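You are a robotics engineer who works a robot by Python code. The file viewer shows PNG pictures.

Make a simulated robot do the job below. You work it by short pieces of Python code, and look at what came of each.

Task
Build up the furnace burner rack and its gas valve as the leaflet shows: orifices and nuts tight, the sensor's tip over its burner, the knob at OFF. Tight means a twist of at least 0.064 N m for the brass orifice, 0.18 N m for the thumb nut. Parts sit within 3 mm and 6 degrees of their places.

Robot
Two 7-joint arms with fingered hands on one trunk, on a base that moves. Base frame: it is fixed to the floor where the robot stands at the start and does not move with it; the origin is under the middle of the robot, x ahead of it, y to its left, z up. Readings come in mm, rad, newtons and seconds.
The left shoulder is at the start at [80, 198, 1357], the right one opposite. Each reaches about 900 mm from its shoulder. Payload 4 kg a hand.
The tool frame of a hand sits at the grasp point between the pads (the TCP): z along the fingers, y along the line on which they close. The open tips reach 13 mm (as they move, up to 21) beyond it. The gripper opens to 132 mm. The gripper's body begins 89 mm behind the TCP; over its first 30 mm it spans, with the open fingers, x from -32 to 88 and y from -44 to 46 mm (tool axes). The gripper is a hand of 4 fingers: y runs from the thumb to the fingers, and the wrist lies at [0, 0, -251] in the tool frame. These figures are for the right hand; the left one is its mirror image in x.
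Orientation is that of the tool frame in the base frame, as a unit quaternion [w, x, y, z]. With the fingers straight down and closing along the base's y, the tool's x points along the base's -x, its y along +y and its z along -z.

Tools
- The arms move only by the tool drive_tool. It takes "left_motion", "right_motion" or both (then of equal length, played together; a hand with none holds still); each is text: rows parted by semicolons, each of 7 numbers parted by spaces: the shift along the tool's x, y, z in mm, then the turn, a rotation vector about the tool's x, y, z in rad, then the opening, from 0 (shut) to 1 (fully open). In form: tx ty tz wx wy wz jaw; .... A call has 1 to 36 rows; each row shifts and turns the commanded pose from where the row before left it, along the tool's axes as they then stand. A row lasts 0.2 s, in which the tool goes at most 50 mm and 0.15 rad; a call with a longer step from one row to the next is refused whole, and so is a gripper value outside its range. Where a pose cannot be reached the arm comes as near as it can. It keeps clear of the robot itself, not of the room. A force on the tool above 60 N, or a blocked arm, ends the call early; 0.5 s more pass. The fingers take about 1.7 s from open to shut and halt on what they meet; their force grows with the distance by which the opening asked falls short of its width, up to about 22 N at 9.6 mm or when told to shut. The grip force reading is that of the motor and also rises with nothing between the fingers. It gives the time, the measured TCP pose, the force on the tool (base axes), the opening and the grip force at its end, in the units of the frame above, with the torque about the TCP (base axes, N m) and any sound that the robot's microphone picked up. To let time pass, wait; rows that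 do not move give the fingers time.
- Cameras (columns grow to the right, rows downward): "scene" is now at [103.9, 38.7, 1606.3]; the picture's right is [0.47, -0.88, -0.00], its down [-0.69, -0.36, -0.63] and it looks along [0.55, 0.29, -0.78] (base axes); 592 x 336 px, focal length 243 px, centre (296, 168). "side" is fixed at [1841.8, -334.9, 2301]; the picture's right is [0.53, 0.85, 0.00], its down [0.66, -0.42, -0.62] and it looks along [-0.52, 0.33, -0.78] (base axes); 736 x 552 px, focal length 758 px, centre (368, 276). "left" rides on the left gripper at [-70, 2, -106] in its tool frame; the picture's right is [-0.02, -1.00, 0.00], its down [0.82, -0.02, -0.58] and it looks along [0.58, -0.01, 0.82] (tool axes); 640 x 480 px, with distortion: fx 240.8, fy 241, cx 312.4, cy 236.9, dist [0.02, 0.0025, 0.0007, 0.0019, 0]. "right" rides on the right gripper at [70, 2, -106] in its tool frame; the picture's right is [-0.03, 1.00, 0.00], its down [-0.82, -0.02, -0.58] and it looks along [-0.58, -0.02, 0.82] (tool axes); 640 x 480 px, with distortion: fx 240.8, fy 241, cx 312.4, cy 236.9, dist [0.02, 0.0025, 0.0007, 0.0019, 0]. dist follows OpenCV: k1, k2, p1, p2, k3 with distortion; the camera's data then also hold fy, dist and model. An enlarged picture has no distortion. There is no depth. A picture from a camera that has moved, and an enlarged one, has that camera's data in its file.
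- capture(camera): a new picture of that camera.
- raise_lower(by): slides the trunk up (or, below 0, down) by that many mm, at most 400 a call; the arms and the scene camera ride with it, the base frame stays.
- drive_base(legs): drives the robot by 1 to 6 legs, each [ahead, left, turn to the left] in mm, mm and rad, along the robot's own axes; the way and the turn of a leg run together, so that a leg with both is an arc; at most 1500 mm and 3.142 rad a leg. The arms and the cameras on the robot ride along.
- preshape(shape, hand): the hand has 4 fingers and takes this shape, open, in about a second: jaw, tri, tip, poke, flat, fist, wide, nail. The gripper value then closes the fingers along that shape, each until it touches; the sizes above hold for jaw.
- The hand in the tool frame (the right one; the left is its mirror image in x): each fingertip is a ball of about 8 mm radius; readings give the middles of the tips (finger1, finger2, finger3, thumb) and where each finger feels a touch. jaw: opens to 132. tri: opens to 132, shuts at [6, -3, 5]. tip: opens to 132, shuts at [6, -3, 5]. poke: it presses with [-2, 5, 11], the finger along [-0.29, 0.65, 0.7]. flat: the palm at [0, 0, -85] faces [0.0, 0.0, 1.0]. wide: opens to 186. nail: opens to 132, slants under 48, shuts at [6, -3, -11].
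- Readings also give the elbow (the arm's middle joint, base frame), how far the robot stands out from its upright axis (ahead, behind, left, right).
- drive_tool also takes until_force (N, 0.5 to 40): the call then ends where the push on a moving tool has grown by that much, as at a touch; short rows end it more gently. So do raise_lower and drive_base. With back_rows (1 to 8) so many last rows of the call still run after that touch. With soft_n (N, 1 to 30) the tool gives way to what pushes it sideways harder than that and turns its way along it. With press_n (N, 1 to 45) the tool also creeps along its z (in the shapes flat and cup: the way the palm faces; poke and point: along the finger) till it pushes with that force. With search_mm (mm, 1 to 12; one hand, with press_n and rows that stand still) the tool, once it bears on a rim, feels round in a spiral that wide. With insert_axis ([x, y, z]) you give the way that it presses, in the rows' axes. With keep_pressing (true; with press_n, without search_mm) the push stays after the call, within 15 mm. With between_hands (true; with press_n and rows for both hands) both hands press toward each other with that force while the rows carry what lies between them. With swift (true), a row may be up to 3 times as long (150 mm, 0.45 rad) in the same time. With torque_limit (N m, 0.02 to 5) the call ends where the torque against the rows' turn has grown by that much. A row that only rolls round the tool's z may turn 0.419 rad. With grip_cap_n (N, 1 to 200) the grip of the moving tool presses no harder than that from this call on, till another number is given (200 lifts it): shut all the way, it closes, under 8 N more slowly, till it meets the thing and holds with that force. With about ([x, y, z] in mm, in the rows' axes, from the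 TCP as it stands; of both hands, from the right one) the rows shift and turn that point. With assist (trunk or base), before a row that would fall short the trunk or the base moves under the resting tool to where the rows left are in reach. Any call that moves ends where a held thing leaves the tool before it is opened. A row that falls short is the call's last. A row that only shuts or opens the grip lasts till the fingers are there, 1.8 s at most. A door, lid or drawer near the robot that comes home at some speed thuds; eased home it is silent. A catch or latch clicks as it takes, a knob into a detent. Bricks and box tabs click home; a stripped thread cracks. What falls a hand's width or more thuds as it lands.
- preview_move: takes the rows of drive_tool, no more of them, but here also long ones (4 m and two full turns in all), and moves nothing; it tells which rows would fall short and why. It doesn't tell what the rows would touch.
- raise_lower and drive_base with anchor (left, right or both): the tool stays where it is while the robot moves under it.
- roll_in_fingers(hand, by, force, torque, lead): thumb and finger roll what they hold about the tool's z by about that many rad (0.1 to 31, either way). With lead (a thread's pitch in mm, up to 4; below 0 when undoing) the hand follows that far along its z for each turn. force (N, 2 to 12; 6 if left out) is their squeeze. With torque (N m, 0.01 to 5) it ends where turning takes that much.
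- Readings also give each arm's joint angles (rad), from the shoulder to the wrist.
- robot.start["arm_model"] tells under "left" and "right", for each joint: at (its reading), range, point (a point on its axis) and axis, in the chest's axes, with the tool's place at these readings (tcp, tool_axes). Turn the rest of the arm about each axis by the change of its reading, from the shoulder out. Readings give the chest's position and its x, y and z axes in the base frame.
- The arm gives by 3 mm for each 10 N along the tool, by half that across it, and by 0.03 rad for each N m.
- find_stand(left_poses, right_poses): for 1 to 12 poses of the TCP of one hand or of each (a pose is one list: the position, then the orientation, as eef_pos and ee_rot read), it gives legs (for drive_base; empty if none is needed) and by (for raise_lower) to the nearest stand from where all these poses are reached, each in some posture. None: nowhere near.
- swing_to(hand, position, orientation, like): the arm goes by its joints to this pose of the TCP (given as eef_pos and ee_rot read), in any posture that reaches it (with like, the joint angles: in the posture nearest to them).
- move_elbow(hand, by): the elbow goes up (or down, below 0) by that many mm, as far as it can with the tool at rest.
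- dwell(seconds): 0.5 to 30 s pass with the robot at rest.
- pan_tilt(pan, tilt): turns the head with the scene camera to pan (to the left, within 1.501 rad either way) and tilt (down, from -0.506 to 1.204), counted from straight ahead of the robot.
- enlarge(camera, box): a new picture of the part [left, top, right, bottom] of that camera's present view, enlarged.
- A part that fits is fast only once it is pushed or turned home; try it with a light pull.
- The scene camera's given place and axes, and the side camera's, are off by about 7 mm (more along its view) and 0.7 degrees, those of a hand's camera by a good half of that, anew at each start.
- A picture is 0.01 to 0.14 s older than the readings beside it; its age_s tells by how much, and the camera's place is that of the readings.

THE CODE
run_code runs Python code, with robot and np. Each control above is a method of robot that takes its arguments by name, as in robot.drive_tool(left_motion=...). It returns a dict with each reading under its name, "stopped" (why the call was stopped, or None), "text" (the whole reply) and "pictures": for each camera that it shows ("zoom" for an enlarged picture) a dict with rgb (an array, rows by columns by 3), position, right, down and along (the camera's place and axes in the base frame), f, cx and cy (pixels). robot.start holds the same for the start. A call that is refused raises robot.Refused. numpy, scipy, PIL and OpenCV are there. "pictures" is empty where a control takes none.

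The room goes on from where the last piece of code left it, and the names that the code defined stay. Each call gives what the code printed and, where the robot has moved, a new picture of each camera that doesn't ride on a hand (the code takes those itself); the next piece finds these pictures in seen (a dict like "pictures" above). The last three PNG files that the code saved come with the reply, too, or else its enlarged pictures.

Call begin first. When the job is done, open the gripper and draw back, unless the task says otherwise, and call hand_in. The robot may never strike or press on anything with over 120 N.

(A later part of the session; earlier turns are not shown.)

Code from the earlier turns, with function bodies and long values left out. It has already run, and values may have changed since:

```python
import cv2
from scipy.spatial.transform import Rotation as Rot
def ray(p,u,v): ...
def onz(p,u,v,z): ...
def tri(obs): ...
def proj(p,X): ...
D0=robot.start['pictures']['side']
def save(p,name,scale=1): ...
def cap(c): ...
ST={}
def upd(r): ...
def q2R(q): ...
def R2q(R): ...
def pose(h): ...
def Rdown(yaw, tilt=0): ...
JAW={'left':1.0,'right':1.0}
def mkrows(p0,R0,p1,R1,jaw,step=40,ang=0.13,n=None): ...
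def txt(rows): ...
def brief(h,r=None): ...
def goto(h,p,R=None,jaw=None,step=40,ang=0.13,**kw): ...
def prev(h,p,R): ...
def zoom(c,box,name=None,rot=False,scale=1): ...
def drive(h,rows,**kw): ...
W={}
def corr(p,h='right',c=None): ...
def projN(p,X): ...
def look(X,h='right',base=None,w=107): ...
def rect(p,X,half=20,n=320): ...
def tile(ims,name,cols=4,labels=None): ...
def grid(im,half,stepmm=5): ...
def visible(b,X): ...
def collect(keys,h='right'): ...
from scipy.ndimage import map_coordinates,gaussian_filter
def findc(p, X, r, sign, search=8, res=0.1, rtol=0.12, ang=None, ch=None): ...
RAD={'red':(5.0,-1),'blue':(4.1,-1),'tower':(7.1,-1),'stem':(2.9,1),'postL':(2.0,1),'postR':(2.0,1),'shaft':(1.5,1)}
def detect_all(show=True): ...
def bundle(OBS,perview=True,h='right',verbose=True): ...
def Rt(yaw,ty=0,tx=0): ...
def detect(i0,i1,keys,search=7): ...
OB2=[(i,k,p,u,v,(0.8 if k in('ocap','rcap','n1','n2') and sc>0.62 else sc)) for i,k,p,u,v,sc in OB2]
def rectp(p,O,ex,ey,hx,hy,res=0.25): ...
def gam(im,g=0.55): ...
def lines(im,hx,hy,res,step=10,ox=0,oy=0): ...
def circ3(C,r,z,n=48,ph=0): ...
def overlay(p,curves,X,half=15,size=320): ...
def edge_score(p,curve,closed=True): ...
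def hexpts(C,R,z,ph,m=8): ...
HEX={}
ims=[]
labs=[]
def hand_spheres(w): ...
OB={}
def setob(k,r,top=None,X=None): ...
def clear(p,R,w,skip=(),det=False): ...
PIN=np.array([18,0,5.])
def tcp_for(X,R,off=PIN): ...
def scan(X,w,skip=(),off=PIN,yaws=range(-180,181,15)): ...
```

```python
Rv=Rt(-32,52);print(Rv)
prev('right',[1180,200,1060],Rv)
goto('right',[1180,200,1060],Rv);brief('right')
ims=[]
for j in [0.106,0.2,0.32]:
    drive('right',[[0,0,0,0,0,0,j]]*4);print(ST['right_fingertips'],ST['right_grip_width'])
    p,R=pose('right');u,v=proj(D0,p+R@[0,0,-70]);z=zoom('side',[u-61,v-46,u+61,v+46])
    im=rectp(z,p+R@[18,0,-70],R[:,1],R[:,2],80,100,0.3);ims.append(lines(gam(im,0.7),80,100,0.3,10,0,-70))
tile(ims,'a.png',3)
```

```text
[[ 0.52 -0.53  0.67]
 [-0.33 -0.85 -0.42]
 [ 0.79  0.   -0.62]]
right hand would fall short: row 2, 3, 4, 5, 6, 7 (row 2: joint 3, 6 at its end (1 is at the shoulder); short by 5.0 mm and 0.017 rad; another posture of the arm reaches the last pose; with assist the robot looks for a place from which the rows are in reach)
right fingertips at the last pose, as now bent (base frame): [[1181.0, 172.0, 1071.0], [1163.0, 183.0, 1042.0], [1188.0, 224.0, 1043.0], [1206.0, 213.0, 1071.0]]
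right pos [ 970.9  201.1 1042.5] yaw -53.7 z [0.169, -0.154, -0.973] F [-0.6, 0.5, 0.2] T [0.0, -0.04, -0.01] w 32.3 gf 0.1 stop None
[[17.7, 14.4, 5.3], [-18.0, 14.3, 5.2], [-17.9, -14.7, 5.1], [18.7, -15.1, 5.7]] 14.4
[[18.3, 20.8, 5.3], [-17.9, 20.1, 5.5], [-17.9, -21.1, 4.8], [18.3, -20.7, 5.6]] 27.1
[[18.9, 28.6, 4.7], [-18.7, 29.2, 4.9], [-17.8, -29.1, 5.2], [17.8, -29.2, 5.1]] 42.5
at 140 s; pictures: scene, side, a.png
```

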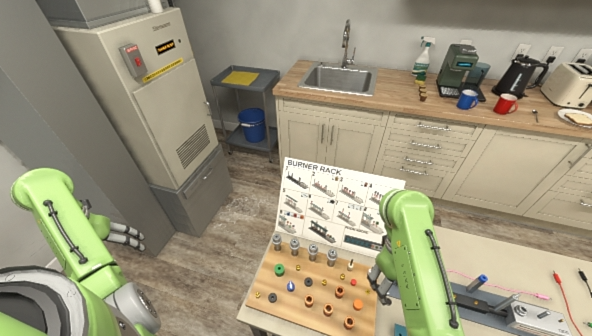

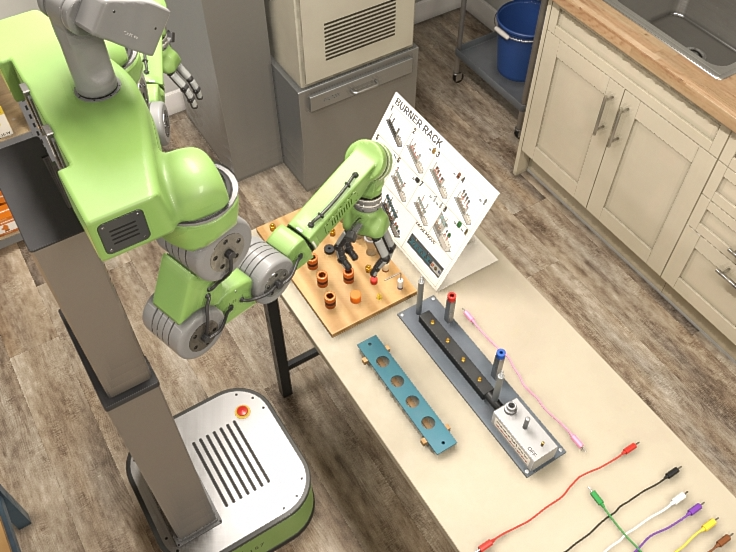

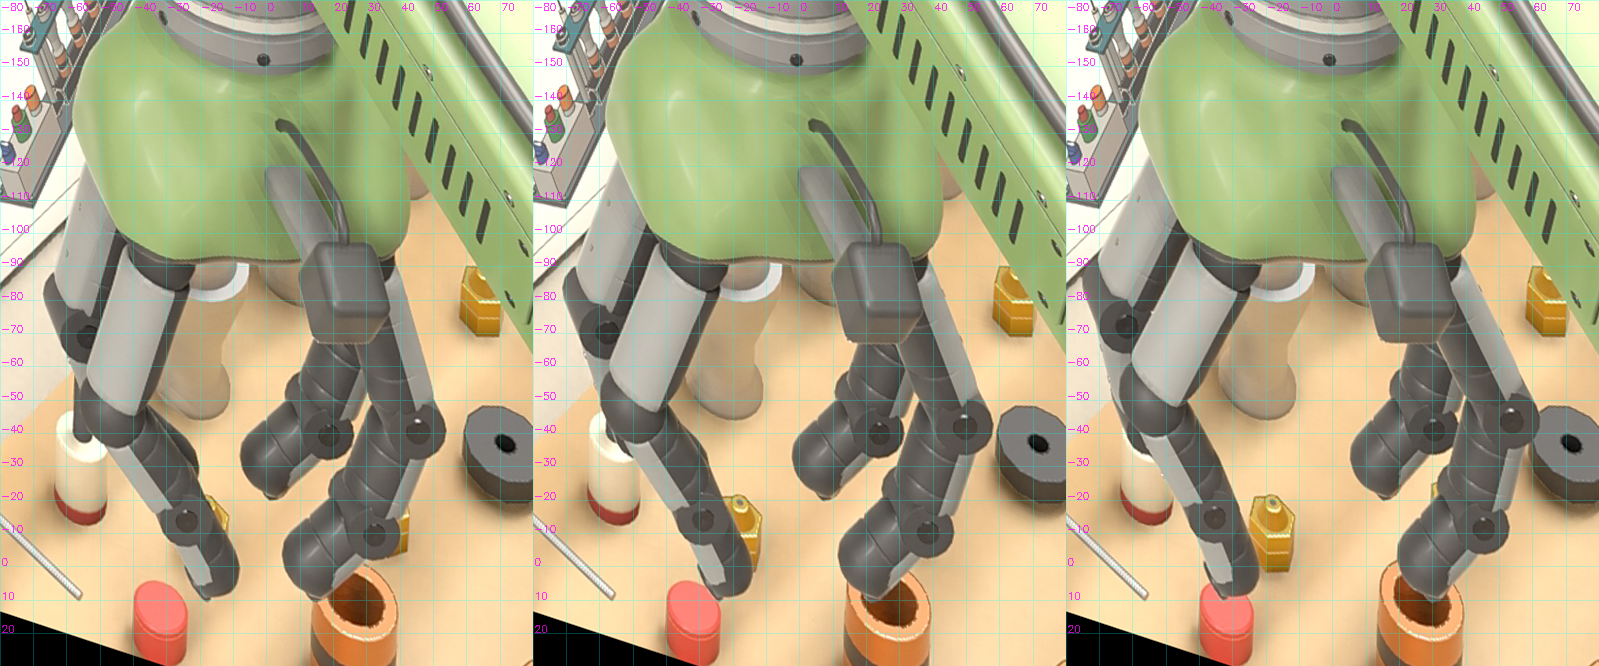

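```python
from functools import lru_cache
@lru_cache(None)
def hand_spheres(w):
    h=w/2+8;S=[]
    for sx in(18,-18):
        for sy in(1,-1):
            ch=np.array([[h,5,8],[h+14-max(0,h-30)*0.25,-12,9],[44.5+0.52*(h-14.6),-43,9.5],[30,-88,11.5]])
            for a,b in zip(ch[:-1],ch[1:]):
                for t in np.linspace(0,1,7):
                    q=a+(b-a)*t;S.append([sx,sy*q[0],q[1],q[2]])
    for z in(-95,-110,-130):
        for x in np.linspace(-24,24,6):
            for y in np.linspace(-36,36,8):S.append([x,y,z,10])
    for x in(45,60,76):
        for z in(-104,-120):S.append([x,2,z,14])
    return np.array(S)
class Short(Exception):pass
def goto(h,p,R=None,jaw=None,step=40,ang=0.13,check=True,**kw):
    p0,R0=pose(h)
    if R is None:R=R0
    if jaw is None:jaw=JAW[h]
    p=np.array(p,float)
    rows=mkrows(p0,R0,p,R,jaw,step,ang)
    if check and (np.linalg.norm(p-p0)>15 or Rot.from_matrix(R0.T@R).magnitude()>0.1):
        t=robot.preview_move(**{h+'_motion':txt(rows if len(rows)<=36 else mkrows(p0,R0,p,R,jaw,n=36))})['text']
        if 'fall short' in t: raise Short(t)
    for i in range(0,len(rows),36):
        r=drive(h,rows[i:i+36],**kw)
        if r['stopped']:break
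    if r['stopped'] and 'until_force' not in kw and 'torque_limit' not in kw: raise Short(r['stopped'])
    return r
def scan(X,w,skip=(),off=PIN,yaws=range(-180,180,15),tilt=0):
    print(f'  t{tilt} x{off[0]:.0f}',' '.join(f'{y}:{clear(tcp_for(X,Rt(y,tilt),off),Rt(y,tilt),w,skip):.0f}' for y in yaws))
print(Rt(0,20))
for k in['o1','o2','o3','o4']:
    print(k,'hex',HEX[k])
    for t in(0,-10,-20,-30):scan([*W[k][:2],846.5],22,(k,),yaws=range(HEX[k]-180,180,60),tilt=t)
for k in['s1','s4']:
    print(k)
    for t in(0,-10,-20,-30):scan([*W[k][:2],861],22,tilt=t)
```

```text
[[ 0.94  0.    0.34]
 [ 0.   -1.    0.  ]
 [ 0.34  0.   -0.94]]
o1 hex 10
  t0 x18 -170:-1 -110:1 -50:9 10:30 70:6 130:-3
  t-10 x18 -170:-0 -110:4 -50:7 10:30 70:5 130:1
  t-20 x18 -170:4 -110:7 -50:5 10:30 70:3 130:4
  t-30 x18 -170:9 -110:10 -50:3 10:28 70:1 130:8
o2 hex 40
  t0 x18 -140:-9 -80:-16 -20:-17 40:-9 100:-4 160:-3
  t-10 x18 -140:-6 -80:-9 -20:-11 40:-13 100:-0 160:-7
  t-20 x18 -140:-12 -80:-3 -20:-10 40:-13 100:-4 160:-10
  t-30 x18 -140:-13 -80:1 -20:-9 40:-8 100:-15 160:-19
o3 hex 22
  t0 x18 -158:-17 -98:-2 -38:-9 22:-0 82:-2 142:-4
  t-10 x18 -158:-13 -98:-4 -38:-5 22:0 82:1 142:-4
  t-20 x18 -158:-9 -98:-6 -38:3 22:1 82:1 142:-2
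  t-30 x18 -158:-4 -98:-6 -38:9 22:-4 82:-8 142:-7
o4 hex 38
  t0 x18 -142:-14 -82:-18 -22:-9 38:-15 98:-0 158:-9
  t-10 x18 -142:-13 -82:-16 -22:-9 38:-12 98:0 158:-7
  t-20 x18 -142:-13 -82:-13 -22:-9 38:-13 98:-6 158:-4
  t-30 x18 -142:-10 -82:-10 -22:-7 38:-12 98:-17 158:-13
s1
  t0 x18 -180:-19 -165:-8 -150:-9 -135:-18 -120:-14 -105:-7 -90:-7 -75:-7 -60:-14 -45:-18 -30:-9 -15:-8 0:-19 15:-8 30:-7 45:-14 60:-7 75:0 90:-7 105:-0 120:11 135:14 150:3 165:-8
  t-10 x18 -180:-12 -165:-7 -150:-18 -135:-18 -120:-12 -105:-7 -90:-4 -75:-6 -60:-15 -45:-18 -30:-18 -15:-7 0:-12 15:-17 30:-8 45:-7 60:-15 75:-1 90:-4 105:-7 120:-1 135:2 150:-8 165:-17
  t-20 x18 -180:-10 -165:-16 -150:-18 -135:-14 -120:-10 -105:-9 -90:2 -75:-8 -60:-10 -45:-14 -30:-18 -15:-15 0:-6 15:-18 30:-19 45:-7 60:-7 75:-9 90:2 105:-9 120:-7 135:-10 150:-19 165:-17
  t-30 x18 -180:-13 -165:-17 -150:-15 -135:-14 -120:-12 -105:-4 -90:-5 -75:-6 -60:-7 -45:-10 -30:-13 -15:-17 0:-13 15:-13 30:-17 45:-17 60:-6 75:-6 90:-5 105:-4 120:-12 135:-17 150:-17 165:-14
s4
  t0 x18 -180:-19 -165:-8 -150:-9 -135:-18 -120:-14 -105:-7 -90:-7 -75:-7 -60:-14 -45:-18 -30:-9 -15:-8 0:-19 15:-8 30:3 45:14 60:11 75:0 90:-7 105:0 120:-7 135:-13 150:-7 165:-8
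  t-10 x18 -180:-12 -165:-7 -150:-18 -135:-18 -120:-14 -105:-6 -90:-4 -75:-7 -60:-12 -45:-18 -30:-18 -15:-7 0:-12 15:-17 30:-8 45:3 60:-0 75:-7 90:-4 105:-1 120:-14 135:-7 150:-8 165:-17
  t-20 x18 -180:-6 -165:-16 -150:-18 -135:-14 -120:-10 -105:-8 -90:2 -75:-9 -60:-10 -45:-14 -30:-18 -15:-16 0:-10 15:-17 30:-19 45:-10 60:-7 75:-9 90:2 105:-8 120:-7 135:-7 150:-19 165:-17
  t-30 x18 -180:-13 -165:-17 -150:-13 -135:-9 -120:-7 -105:-6 -90:-5 -75:-4 -60:-12 -45:-13 -30:-15 -15:-17 0:-13 15:-14 30:-17 45:-17 60:-12 75:-4 90:-4 105:-6 120:-6 135:-17 150:-17 165:-13
at 140 s; pictures: none, as the robot has not moved
```

```python
for k in['b1','b2','b3','b4']:setob(k,13);OB[k+'s']=(W[k][0],W[k][1],16.2,899)
def search(k,z,ws,wc,skip=(),tilts=(0,-10,-20,-30),top=6,yaws=range(-180,180,4),offs=(PIN,)):
    res=[]
    for off in offs:
      for t in tilts:
        for y in yaws:
            R=Rt(y,t);p=tcp_for([*W[k][:2],z],R,off);c0=clear(p,R,wc,skip+(k,),True)
            for w in ws:
                c=min(c0,clear(p,R,w,skip+(k,),True));res.append((round(c[0],1),c[1],y,t,w,int(off[0])))
    res.sort(reverse=True)
    for t in tilts: print(k,[r for r in res if r[3]==t][:top])
for k,sk in[('o2',('o1',)),('o3',('o1',)),('o4',('o1','o3'))]:
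    print(HEX[k]);search(k,848,(20,),10,sk,top=4)
```

```text
40
o2 [(-0.0, 'n2', 92, 0, 20, 18), (-0.9, 'coil', 88, 0, 20, 18), (-1.6, 'n2', 96, 0, 20, 18), (-1.9, 'knob', 124, 0, 20, 18)]
o2 [(3.2, 'coil', 92, -10, 20, 18), (2.8, 'n2', 96, -10, 20, 18), (1.3, 'n2', 100, -10, 20, 18), (1.2, 'coil', 88, -10, 20, 18)]
o2 [(3.3, 'b2', 88, -20, 20, 18), (3.0, 'b3', 92, -20, 20, 18), (1.3, 'b3', 96, -20, 20, 18), (1.2, 'b2', 84, -20, 20, 18)]
o2 [(1.3, 'b3s', -80, -30, 20, 18), (0.6, 'b2s', -84, -30, 20, 18), (0.4, 'b3s', -76, -30, 20, 18), (-0.0, 'b3s', -72, -30, 20, 18)]
22
o3 [(5.8, 'v4', -84, 0, 20, 18), (5.6, 'n2', -80, 0, 20, 18), (5.4, 'n2', -72, 0, 20, 18), (5.4, 'n2', -76, 0, 20, 18)]
o3 [(6.5, 'n2', -64, -10, 20, 18), (5.9, 'n2', -68, -10, 20, 18), (5.4, 'n2', -72, -10, 20, 18), (5.3, 'b4s', -60, -10, 20, 18)]
o3 [(8.2, 'b4s', -56, -20, 20, 18), (8.1, 'n2', -60, -20, 20, 18), (7.3, 'b4s', -52, -20, 20, 18), (7.0, 'n2', -64, -20, 20, 18)]
o3 [(10.8, 'b4s', -48, -30, 20, 18), (10.2, 'b4s', -44, -30, 20, 18), (9.6, 'b4s', -40, -30, 20, 18), (9.4, 'v4', -52, -30, 20, 18)]
38
o4 [(-0.4, 'ignb', -48, 0, 20, 18), (-0.5, 'rcap', 92, 0, 20, 18), (-1.1, 'rcap', 88, 0, 20, 18), (-1.3, 'v4', 96, 0, 20, 18)]
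o4 [(0.8, 'ignb', -44, -10, 20, 18), (0.1, 'rcap', 92, -10, 20, 18), (-0.3, 'ign', -48, -10, 20, 18), (-0.7, 'rcap', 88, -10, 20, 18)]
o4 [(-1.3, 'v4', 104, -20, 20, 18), (-1.6, 'ign', -36, -20, 20, 18), (-1.9, 'b4', 100, -20, 20, 18), (-2.1, 'ign', 164, -20, 20, 18)]
o4 [(-4.0, 'b4', 56, -30, 20, 18), (-4.4, 'ignb', 152, -30, 20, 18), (-4.8, 'ign', 16, -30, 20, 18), (-4.8, 'b4s', 20, -30, 20, 18)]
at 140 s; pictures: none, as the robot has not moved
```

```python
def settle(h='right',s=0.5): return upd(robot.dwell(seconds=s))
def meas(X,r,sign,search=4,h='right',show=None,**kw):
    z=look(X,h);C,rr,sc,im=findc(z,X,r,sign,search=search,**kw)
    if show is not None: show.append(im)
    return C,rr,sc
def intool(X,h='right'):
    p,R=pose(h);return R.T@(np.array(X)-p)
def shift(d,h='right',jaw=None,n=1,**kw):
    p,R=pose(h);t=R.T@np.array(d,float)/n
    return drive(h,[[*t,0,0,0,JAW[h] if jaw is None else jaw]]*n,**kw)
goto('right',[800,200,1000],Rt(-20),jaw=24/132)
R=Rt(10);goto('right',tcp_for([*W['o1'][:2],960],R),R)
goto('right',tcp_for([*W['o1'][:2],880],R),R,step=20);settle();brief('right');print(ST['right_joint angles'],ST['right_elbow'],ST['chest position'])
ims=[]
C,rr,sc=meas(W['o1'],1.15,-1,show=ims);print(C,rr,sc,intool(C))
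for d in [(0.5,0,0),(0.5,0,0),(0.5,0,0),(-0.5,0,0),(-0.5,0,0),(-0.5,0,0),(0,0.5,0),(0,0.5,0),(0,-0.5,0),(0,-0.5,0),(0,0,0)]:
    shift(d);settle();C,rr,sc=meas(W['o1'],1.15,-1);p,R=pose('right');print(d,p,C,'rel',p-C,R[:,2].round(4).tolist())
p=cap('right');save(p,'a.png',1.5)
```

```text
right pos [590.6 143.9 885.1] yaw 10.1 z [-0.002, -0.0, -1.0] F [-0.1, -0.6, 0.4] T [0.0, 0.01, 0.0] w 24.7 gf 0.2 stop None
[-1.005, 0.449, 0.494, 0.581, 2.562, 1.84, 0.253] [848.3, -17.7, 1188.4] [844.0, -218.6, 1409.4]
[608.64 146.53 858.19] 1.128256386317454 0.89158756 [18.28  0.58 26.88]
(0.5, 0, 0) [590.8 144.4 885.2] [608.62 146.58 858.19] rel [-17.82  -2.18  27.01] [-0.002, -0.0002, -1.0]
(0.5, 0, 0) [590.8 144.3 885.3] [608.63 146.51 858.19] rel [-17.83  -2.21  27.11] [-0.002, -0.0002, -1.0]
(0.5, 0, 0) [591.6 143.6 885.4] [609.26 146.41 858.19] rel [-17.66  -2.81  27.21] [-0.002, -0.0002, -1.0]
(-0.5, 0, 0) [591.7 143.6 885.4] [609.2  146.44 858.19] rel [-17.5   -2.84  27.21] [-0.002, -0.0002, -1.0]
(-0.5, 0, 0) [591.1 143.4 886.3] [609.06 145.85 858.19] rel [-17.96  -2.45  28.11] [-0.002, -0.0002, -1.0]
(-0.5, 0, 0) [591.  143.5 886.3] [609.08 145.83 858.19] rel [-18.08  -2.33  28.11] [-0.002, -0.0002, -1.0]
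(0, 0.5, 0) [590.9 143.9 885.9] [609.06 145.79 858.19] rel [-18.16  -1.89  27.71] [-0.002, -0.0002, -1.0]
(0, 0.5, 0) [590.8 143.9 885.9] [609.07 145.77 858.19] rel [-18.27  -1.87  27.71] [-0.002, -0.0002, -1.0]
(0, -0.5, 0) [590.9 143.9 885.9] [609.08 145.78 858.19] rel [-18.18  -1.88  27.71] [-0.002, -0.0002, -1.0]
(0, -0.5, 0) [590.8 143.9 885.9] [609.08 145.77 858.19] rel [-18.28  -1.87  27.71] [-0.002, -0.0002, -1.0]
(0, 0, 0) [590.8 143.9 885.9] [609.08 145.78 858.19] rel [-18.28  -1.88  27.71] [-0.002, -0.0002, -1.0]
at 154 s; pictures: scene, side, a.png
```

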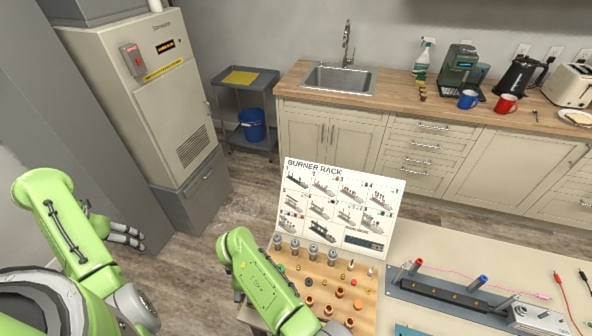

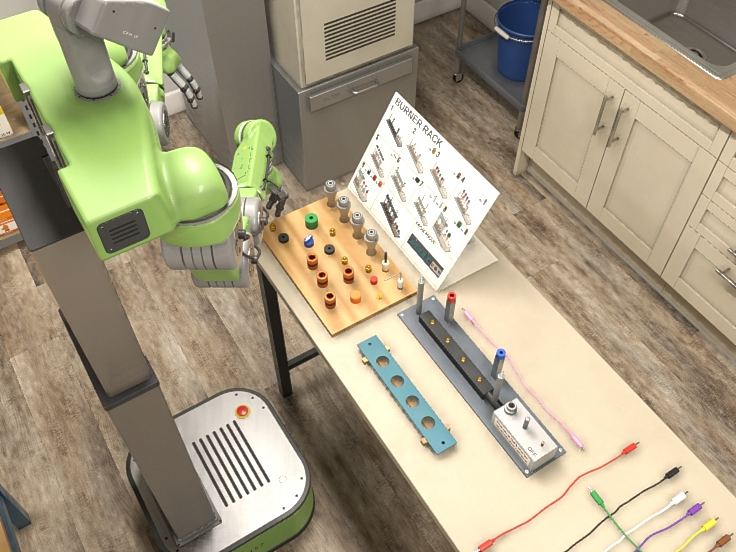

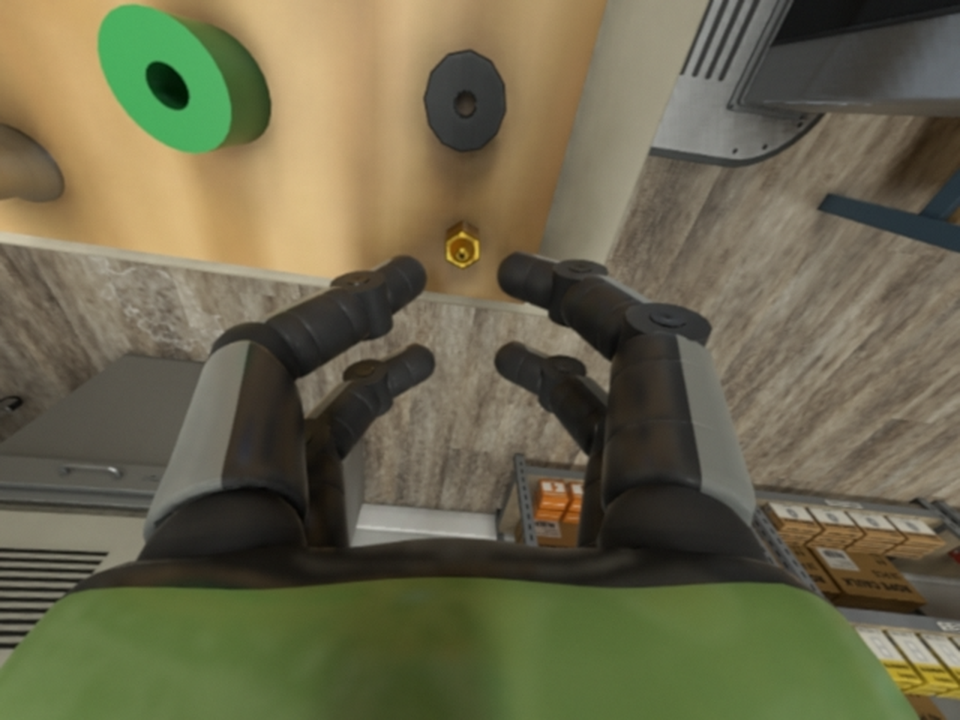

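```python
def fine(p,R,tol=0.45,iters=6,h='right',getp=None,ztol=0.6,verbose=False):
    # bring the TCP to p (or getp()), orientation R, by repeated corrections
    for i in range(iters):
        if getp: p=getp()
        p0,R0=pose(h);e=np.array(p)-p0;a=Rot.from_matrix(R0.T@R).as_rotvec()
        if verbose: print('   err',e,np.round(a,3).tolist())
        if np.hypot(*e[:2])<tol and abs(e[2])<ztol and np.linalg.norm(a[:2])<0.007 and abs(a[2])<0.02: break
        if i==iters-1: break
        if abs(e[2])<ztol*0.7:e[2]=0
        if np.linalg.norm(a[:2])<0.004:a[:2]=0
        if abs(a[2])<0.01:a[2]=0
        drive(h,[[*(R0.T@e*0.9),*(a*0.8),JAW[h]]]);settle(h)
    return e
def aim_at(k,z,R,off=PIN,r=None,sign=None):
    def g():
        C,rr,sc=meas(W[k],*(RAD[k] if r is None else (r,sign)),search=4)
        if sc<0.6: raise Short('lost %s %.2f'%(k,sc))
        return tcp_for([C[0],C[1],z],pose('right')[1],off)
    return g
R=Rt(10)
goto('right',tcp_for([*W['o1'][:2],847],R),R,step=8,until_force=4);settle();brief('right')
e=fine(None,R,getp=aim_at('o1',847,R),verbose=True);brief('right');print(ST['right_fingertips'])
z=look(pose('right')[0]+pose('right')[1]@PIN);save(z,'a.png')
```

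```text
right pos [591.2 144.2 850.4] yaw 10.1 z [-0.002, -0.0, -1.0] F [-0.5, 0.3, -0.3] T [-0.02, 0.02, 0.0] w 24.7 gf 0.1 stop None
   err [ 1.07 -0.78  1.64] [-0.0, 0.002, 0.002]
   err [-1.37  2.54 -0.56] [-0.0, 0.002, 0.002]
   err [ 1.81  0.36 -1.06] [-0.0, 0.002, 0.002]
   err [-1.42 -0.97  0.64] [-0.0, 0.002, 0.002]
   err [ 0.99 -0.88  0.24] [-0.0, 0.002, 0.002]
   err [0.55 0.12 0.14] [-0.0, 0.002, 0.002]
right pos [591.6 143.  851.9] yaw 10.1 z [-0.002, -0.0, -1.0] F [-0.1, 0.3, -0.1] T [-0.01, -0.04, 0.02] w 24.7 gf 0.1 stop None
[[17.8, 20.1, 5.4], [-18.3, 20.0, 4.8], [-17.4, -20.7, 4.9], [17.9, -20.0, 4.8]]
at 162 s; pictures: scene, side, a.png
```

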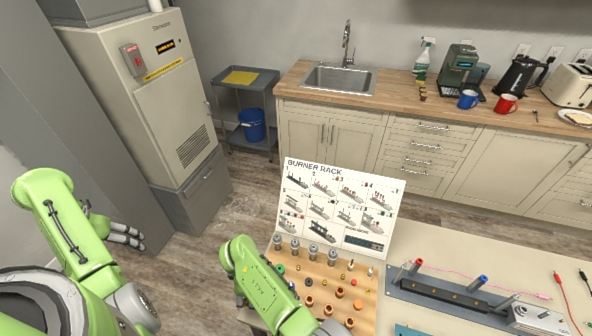

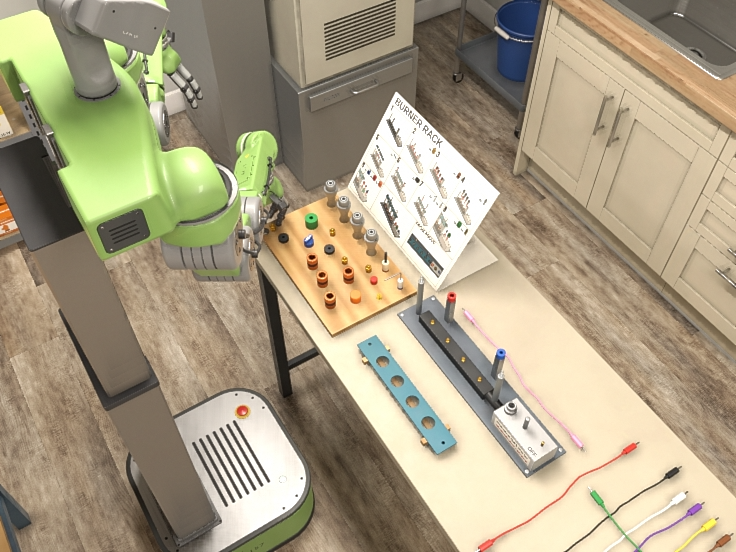

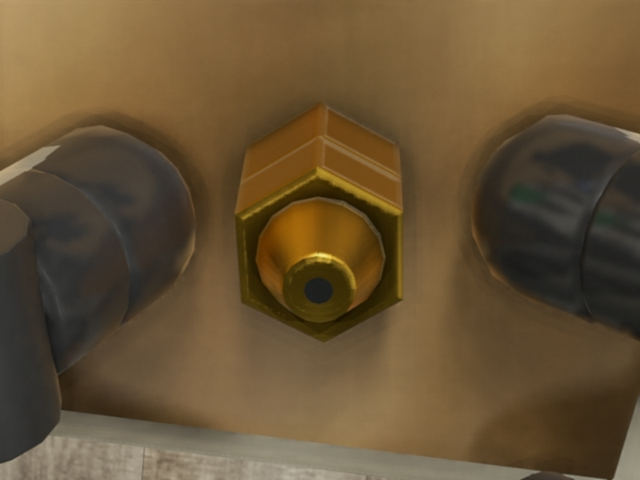

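```python
def tipviews(name='a.png'):
    p,R=pose('right');ims=[];b=corr(cap('right'))
    ft=np.array(ST['right_fingertips']);out=[]
    for t in ft:
        X=p+R@[18*np.sign(t[0]),t[1],5];z=look(X,base=b);d=X-z['position'];d/=np.linalg.norm(d)
        ex=R[:,1]-d*(R[:,1]@d);ex/=np.linalg.norm(ex);ey=np.cross(d,ex)
        im=gam(rectp(z,X,ex,ey,16,16,0.08),0.6);im=lines(im,16,16,0.08,4);cv2.circle(im,(200,200),100,(255,0,255),1,cv2.LINE_AA);ims.append(im)
    tile([ims[3],ims[0],ims[2],ims[1]],name,2)
tipviews()
```

```text
at 162 s; pictures: a.png
```

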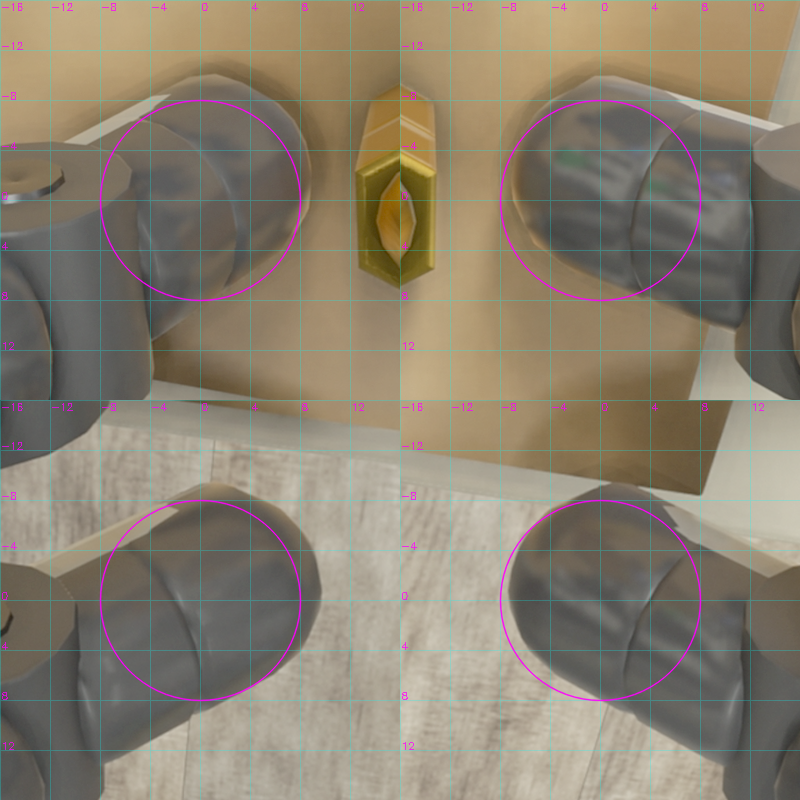

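```python
PIN=np.array([19.8,1.0,5.]);PINF=np.array([-16.5,1.1,5.]);CEN=np.array([1.6,1.0,5.])
R=Rt(10)
e=fine(None,R,tol=0.7,iters=8,getp=aim_at('o1',847,R,PIN),verbose=True);brief('right')
if np.hypot(*e[:2])<1.0:
    r=drive('right',[[0,0,0,0,0,0,0.0]],grip_cap_n=10);r=settle();brief('right');print([l for l in r['text'].split('\n') if l.startswith('right')])
    z=look(pose('right')[0]+pose('right')[1]@PIN);save(z,'a.png')
    C,rr,sc=meas(W['o1'],1.15,-1);print(C,intool(C))
```

```text
err [-1.4   0.79  0.14] [-0.0, 0.002, 0.002]
   err [-2.85  1.37 -1.46] [-0.0, 0.002, 0.002]
   err [ 1.65 -2.06  1.64] [-0.0, 0.002, 0.002]
   err [-0.8   0.34 -0.46] [-0.0, 0.002, 0.002]
   err [1.1  1.38 0.24] [-0.0, 0.002, 0.002]
   err [-1.36 -0.36  0.74] [-0.0, 0.002, 0.002]
   err [ 1.85  1.39 -0.26] [-0.0, 0.002, 0.002]
   err [ 0.96 -1.18  1.14] [-0.0, 0.002, 0.002]
right pos [589.1 145.3 850.9] yaw 10.1 z [-0.002, -0.0, -1.0] F [-0.4, 0.8, 0.1] T [0.01, -0.02, -0.01] w 24.7 gf 0.1 stop None
at 169 s; pictures: scene, side, 557_zoom.png, 561_zoom.png, 565_zoom.png
```

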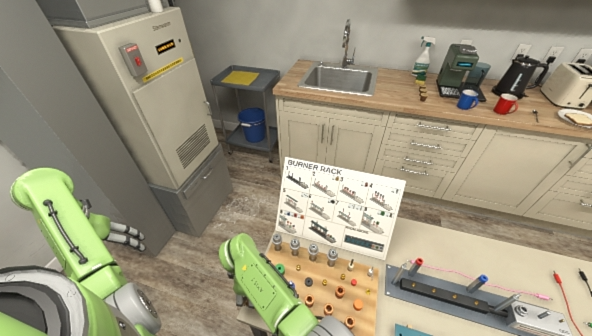

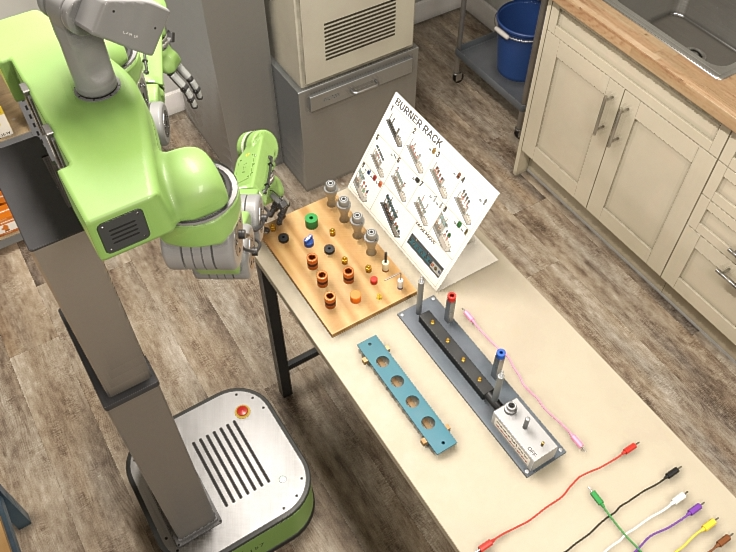

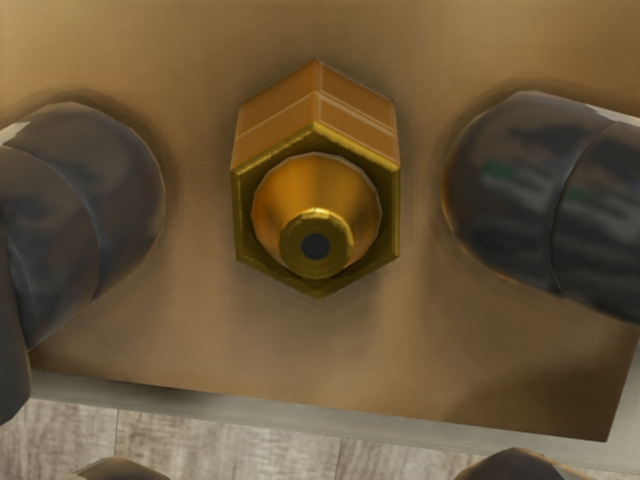

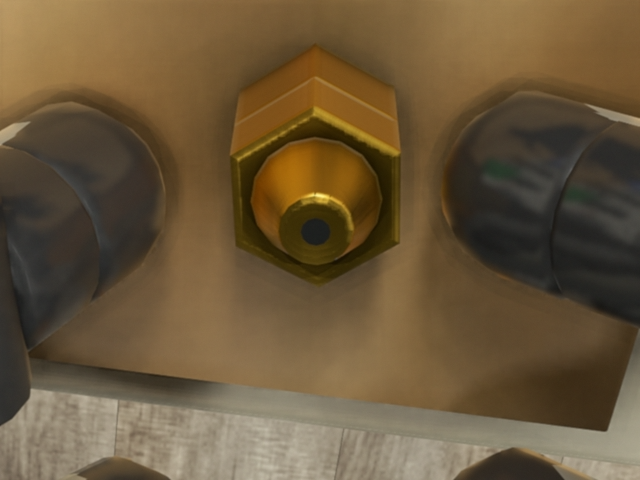

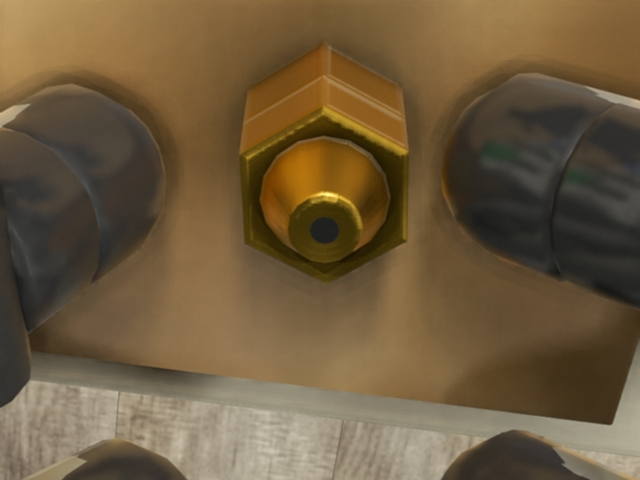

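```python
shift([0,0,22],n=2);settle()
def rel():
    C,rr,sc=meas(W['o1'],1.15,-1);p,R=pose('right');return p-C,p
def trial(name,rowsf,n=6):
    out=[]
    for i in range(n):
        drive('right',rowsf(i));a,p=rel();out.append(np.r_[a,p-[590,144,873]])
    print(name);print(np.array(out))
j=JAW['right'];Z=[0,0,0,0,0,0,j]
trial('still',lambda i:[Z],2)
trial('updown',lambda i:[[0,0,-4,0,0,0,j],[0,0,4,0,0,0,j],Z,Z])
trial('x+-2',lambda i:[[2*(-1)**i,0,0,0,0,0,j],Z,Z])
trial('x+.8 slow',lambda i:[[0.2*(1 if i<3 else -1),0,0,0,0,0,j]]*4+[Z,Z])
save(cap('right'),'a.png',0.3)
```

```text
still
[[-18.47  -0.28  17.01   0.3    2.2    2.2 ]
 [-18.58  -0.16  17.01   0.2    2.3    2.2 ]]
updown
[[-19.35  -1.55  15.61  -0.5    0.9    0.8 ]
 [-19.55  -1.45  15.41   0.     0.5    0.6 ]
 [-18.74  -0.73  15.31   0.8    1.2    0.5 ]
 [-19.71  -0.5   15.71   0.7    1.9    0.9 ]
 [-19.27  -0.54  16.31  -0.3    2.5    1.5 ]
 [-19.82  -0.88  15.71  -0.3    2.     0.9 ]]
x+-2
[[-16.22  -1.56  15.21   2.2    0.8    0.4 ]
 [-19.62  -2.12  16.11   0.1    1.3    1.3 ]
 [-18.39   0.38  16.61   1.5    2.6    1.8 ]
 [-19.51   0.36  16.41   0.1    1.9    1.6 ]
 [-17.16  -1.24  15.61   2.8    1.9    0.8 ]
 [-18.57  -1.76  16.41   1.3    1.8    1.6 ]]
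x+.8 slow
[[-18.51  -1.73  16.41   1.4    1.8    1.6 ]
 [-18.52  -1.73  16.41   1.4    1.8    1.6 ]
 [-16.19   0.58  18.01   1.6    2.8    3.2 ]
 [-16.22   0.58  18.01   1.6    2.8    3.2 ]
 [-17.17  -0.88  15.71   2.1    2.     0.9 ]
 [-18.64  -2.21  17.11   0.4    0.7    2.3 ]]
at 189 s; pictures: scene, side, a.png
```

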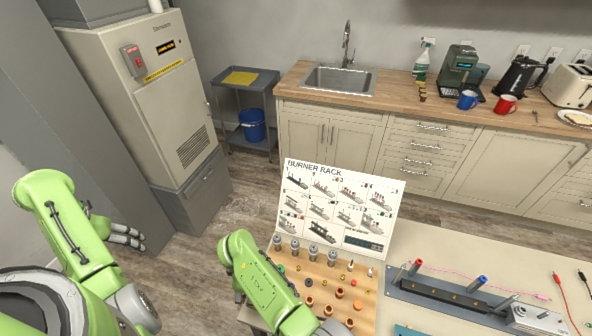

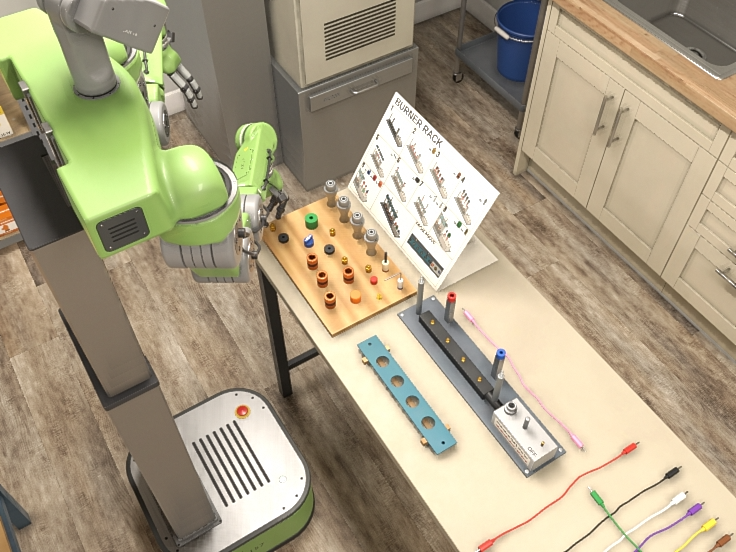

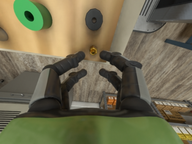

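```python
def rel2():
    z=look(W['o1']);C,rr,sc,im=findc(z,W['o1'],1.15,-1,search=4);p,R=pose('right')
    d=C-z['position'];d=d/d[2]*(-128.5)
    return np.r_[-d[:2]-[-0,0],z['raw']['position']-p-R@[70,2,-106],p-[590,144,873]]
def trial(name,rowsf,n=6):
    out=[]
    for i in range(n):
        drive('right',rowsf(i));out.append(rel2())
    print(name);print(np.array(out))
trial('updown',lambda i:[[0,0,-4,0,0,0,j],[0,0,4,0,0,0,j],Z,Z])
trial('x+-2',lambda i:[[2*(-1)**i,0,0,0,0,0,j],Z,Z])
trial('x+.4',lambda i:[[0.4*(1 if i<4 else -1),0,0,0,0,0,j]]+[Z,Z],8)
save(cap('right'),'a.png',0.3)
```

```text
updown
[[50.38  6.29  0.03 -1.1   2.1   0.8   2.5   1.1 ]
 [49.92  6.56 -0.37 -0.4  -0.1   0.3   2.6   0.9 ]
 [50.92  6.4   0.23 -2.1   1.5   0.9   2.4   0.6 ]
 [50.2   6.78  0.83 -0.7   0.3  -0.4   2.7   1.2 ]
 [50.54  6.76  0.83 -0.6   0.3   0.    2.6   1.1 ]
 [50.1   6.4   0.83 -0.6   0.3  -0.6   2.2   0.8 ]]
x+-2
[[52.18  7.43 -0.47  0.4   0.6   2.2   2.1   0.7 ]
 [50.35  5.81  1.03 -2.3  -0.4  -0.8   2.9   1.6 ]
 [52.59  7.31 -0.67 -0.6   1.1   2.8   2.5   0.8 ]
 [50.15  6.84 -0.17 -0.1   0.3   0.    2.5   1.5 ]
 [51.87  6.97  0.53 -0.6  -0.7   1.9   2.3   2.2 ]
 [49.73  6.87  1.03 -1.7  -0.1  -0.3   2.8   2.4 ]]
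x+.4
[[49.85  6.91  1.03 -1.7  -0.2  -0.2   2.9   2.5 ]
 [51.16  6.64  1.13 -0.5  -1.1   0.9   1.7   3.  ]
 [51.13  6.62  1.03 -0.5  -1.1   0.9   1.6   3.  ]
 [52.38  7.45  0.13 -0.8   0.9   1.8   2.5   2.1 ]
 [51.36  6.78 -0.07 -0.9   0.1   1.5   1.8   1.8 ]
 [51.4   6.82  0.03 -0.9   0.1   1.5   1.8   1.8 ]
 [50.9   6.65 -0.67 -0.9   0.7   1.1   2.6   1.4 ]
 [50.09  6.53 -0.77 -1.1  -0.8   1.    2.1   1.5 ]]
at 204 s; pictures: scene, side, a.png
```

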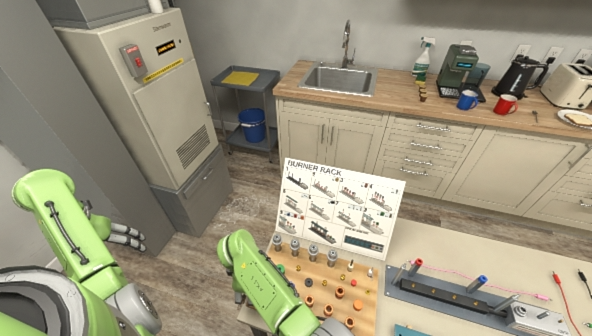

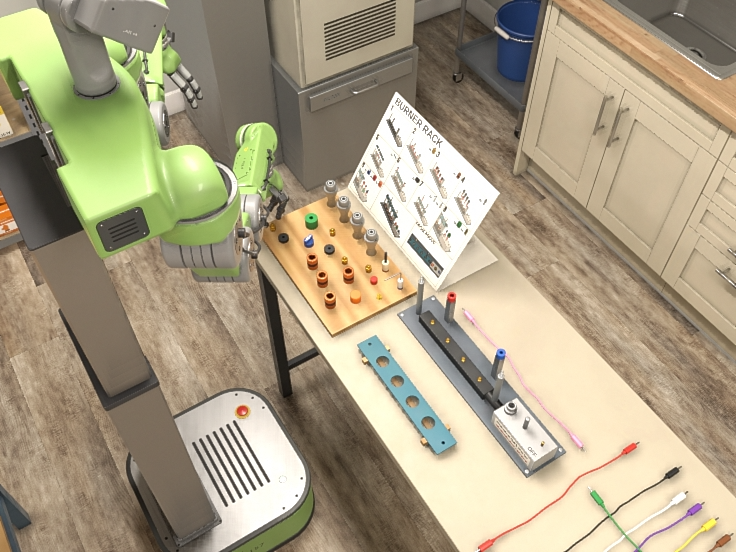

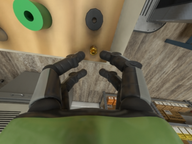

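```python
shift([0,0,40],n=2)
Rs=[];ts=[]
rng=np.random.default_rng(0)
for i in range(12):
    a=0.06*(-1)**i
    drive('right',[[0,0,0,a*0.3,a*0.5,a,j],Z,Z]);c=cap('right');p,R=pose('right')
    Rc=np.column_stack([c['right'],c['down'],c['along']]);Rs.append(R.T@Rc);ts.append(R.T@(c['position']-p))
RTC=Rot.from_matrix(np.array(Rs)).mean().as_matrix();TTC=np.mean(ts,0)
print(RTC.round(4).tolist(),TTC,np.std(ts,0),np.std([Rot.from_matrix(RTC.T@r).as_rotvec()*1000 for r in Rs],0))
TTC=np.array([70,2,-106.])+np.clip(TTC-[70,2,-106],-0.5,0.5)
def campose(z):
    c=z['raw'];Rc=np.column_stack([c['right'],c['down'],c['along']]);U,_,Vt=np.linalg.svd(Rc);R=U@Vt@RTC.T
    return np.array(c['position'])-R@TTC,R
def tcam(z):
    # the same picture with its camera expressed in the tool frame
    p,R=campose(z);q=dict(z);q['position']=R.T@(z['position']-p)
    for k in('right','down','along'):q[k]=R.T@z[k]
    return q
def lookt(Xt,w=107,base=None):
    b=tcam(corr(cap('right'))) if base is None else base
    return look(np.array(Xt,float),base=b,w=w)
def tipviews(name='a.png',pins=None):
    ims=[];b=tcam(corr(cap('right')));h=ST['right_grip_width']/2+8
    for P0,s in[(PIN,-1),(PIN,1),(PINF,-1),(PINF,1)]:
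        X=P0+[0,s*h,0];z=tcam(lookt(X,base=b));d=X-z['position'];d/=np.linalg.norm(d)
        ex=np.array([0,1.,0])-d*d[1];ex/=np.linalg.norm(ex);ey=np.cross(d,ex)
        im=gam(rectp(z,X,ex,ey,16,16,0.08),0.6);im=lines(im,16,16,0.08,4);cv2.circle(im,(200,200),100,(255,0,255),1,cv2.LINE_AA);ims.append(im)
    tile(ims,name,2)
PIN=np.array([18,0,5.]);PINF=np.array([-18,0,5.]);tipviews();print(ST['right_grip_width'])
```

```text
[[-0.0256, -0.8158, -0.5778], [0.9997, -0.0205, -0.0153], [0.0006, -0.578, 0.816]] [  70.55    2.35 -106.32] [0.81 1.01 0.78] [1.3  1.53 1.65]
24.7
at 213 s; pictures: scene, side, a.png
```

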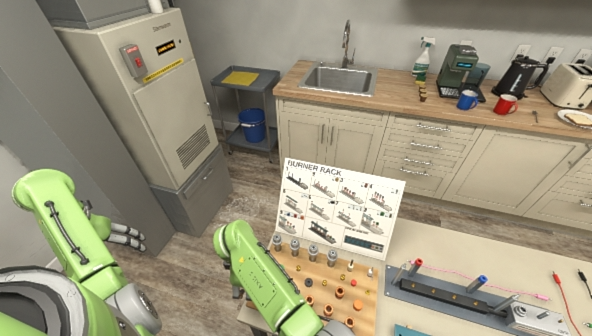

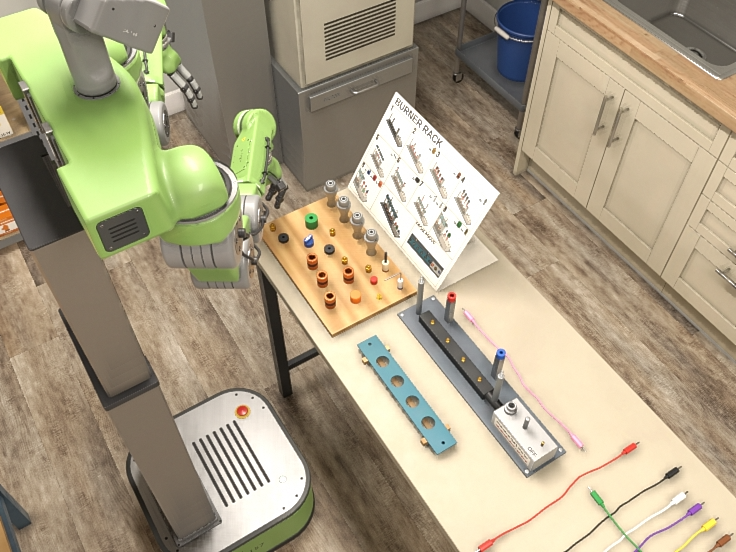

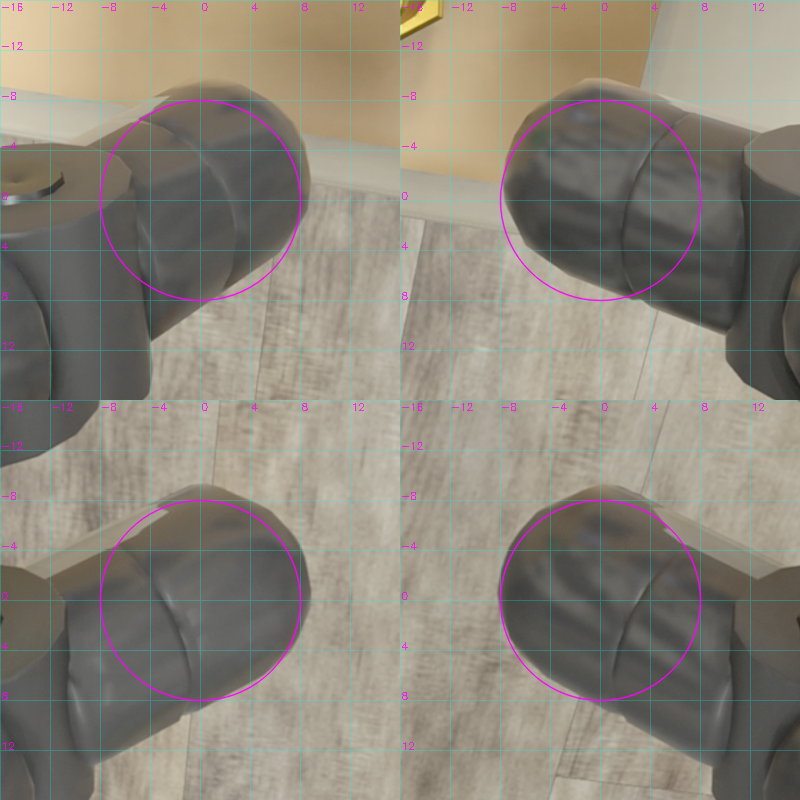

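```python
PIN=np.array([19.3,0.45,5.]);PINF=np.array([-17.1,0.3,5.]);CEN=np.array([1.0,0.4,5.])
LAST={}
def see(X,r,sign,search=4,**kw):
    # locate a level circle; returns its centre and the hand pose, both from the same picture
    z=look(X);p,R=campose(z);dz=(pose('right')[0][2]-p[2])/2
    z['position']=z['position']+[0,0,dz];p=p+[0,0,dz]
    C,rr,sc,im=findc(z,X,r,sign,search=search,**kw);LAST.update(im=im,z=z,rr=rr,sc=sc)
    return C,p,R,sc
def servo(X,rad,zt,R,off,tol=0.4,iters=7,ztol=0.7,verbose=True,dxy=(0,0),minsc=0.6,**kw):
    # put the tool point off over the circle X, at height zt
    for i in range(iters):
        C,p0,R0,sc=see(X,*rad,**kw)
        if sc<minsc: raise Short('lost %.2f'%sc)
        e=np.array([C[0]+dxy[0],C[1]+dxy[1],zt])-(p0+R0@off);a=Rot.from_matrix(R0.T@R).as_rotvec()
        ok=np.hypot(*e[:2])<tol and abs(e[2])<ztol and np.linalg.norm(a[:2])<0.009 and abs(a[2])<0.025
        if ok or i==iters-1: break
        d=e.copy()
        if abs(d[2])<ztol:d[2]=0
        if np.linalg.norm(a[:2])<0.006:a[:2]=0
        if abs(a[2])<0.015:a[2]=0
        g=0.85 if np.linalg.norm(d)<2 else 1
        jw=JAW['right'];drive('right',[[*(R0.T@d*g),*(a*0.8),jw],[0]*6+[jw],[0]*6+[jw]],about=[float(x) for x in off])
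    if verbose:print('  servo',i,'err',e,'tilt',np.degrees(a),'C',C,'sc %.2f'%sc)
    return e
def rtext(r): print(' | '.join(l for l in r['text'].split('\n') if not l.startswith(('left_','time_s','trunk travel','robot x','stands out','chest ','head pan','right_joint','right_elbow','right_shape','right_ee_rot'))))
R=Rt(10)
goto('right',tcp_for([*W['o1'][:2],875],R,PIN),R,step=20);servo(W['o1'],RAD['o1'],875,R,PIN,tol=1)
shift([0,0,-28],n=4,until_force=4);e=servo(W['o1'],RAD['o1'],847,R,PIN);brief('right')
if np.hypot(*e[:2])<0.8:
    r=drive('right',[[0,0,0,0,0,0,0.0]],grip_cap_n=10);r=settle();rtext(r)
    z=lookt(PIN);save(z,'a.png')
    C,p,R0,sc=see(W['o1'],1.15,-1);print(C,R0.T@(C-p))
```

```text
servo 4 err [-0.57 -0.57  0.45] tilt [0.08 0.05 0.03] C [608.91 146.43 858.19] sc 0.72
  servo 6 err [-0.18  0.03 -0.29] tilt [ 0.16  0.01 -0.  ] C [608.1  146.51 858.19] sc 0.65
right pos [590.7 143.6 851.1] yaw 10.1 z [0.0, -0.002, -1.0] F [0.4, 0.7, -0.2] T [-0.01, 0.02, 0.01] w 24.7 gf 0.1 stop None
right_eef_pos: [590.8, 143.7, 851.2] | right_force: [-0.5, 0.2, -0.2] | right_mean force: [-0.12, 0.04, -0.02] | right_ft_torque: [0.0, 0.01, -0.01] | right_grip_width: 5.2 | right_gripper_force: 9.8 | right_fingertips: [[18.0, 15.3, 4.8], [-18.2, 5.2, 4.2], [-17.9, -4.9, 4.4], [17.9, -9.7, 5.2]] | right_touch: [[18.2, 9.1, 4.8], -, -, [18.3, -4.9, 5.9]]
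[608.12 144.3  858.19] [18.7   2.6  -5.78]
at 224 s; pictures: scene, side, a.png
```

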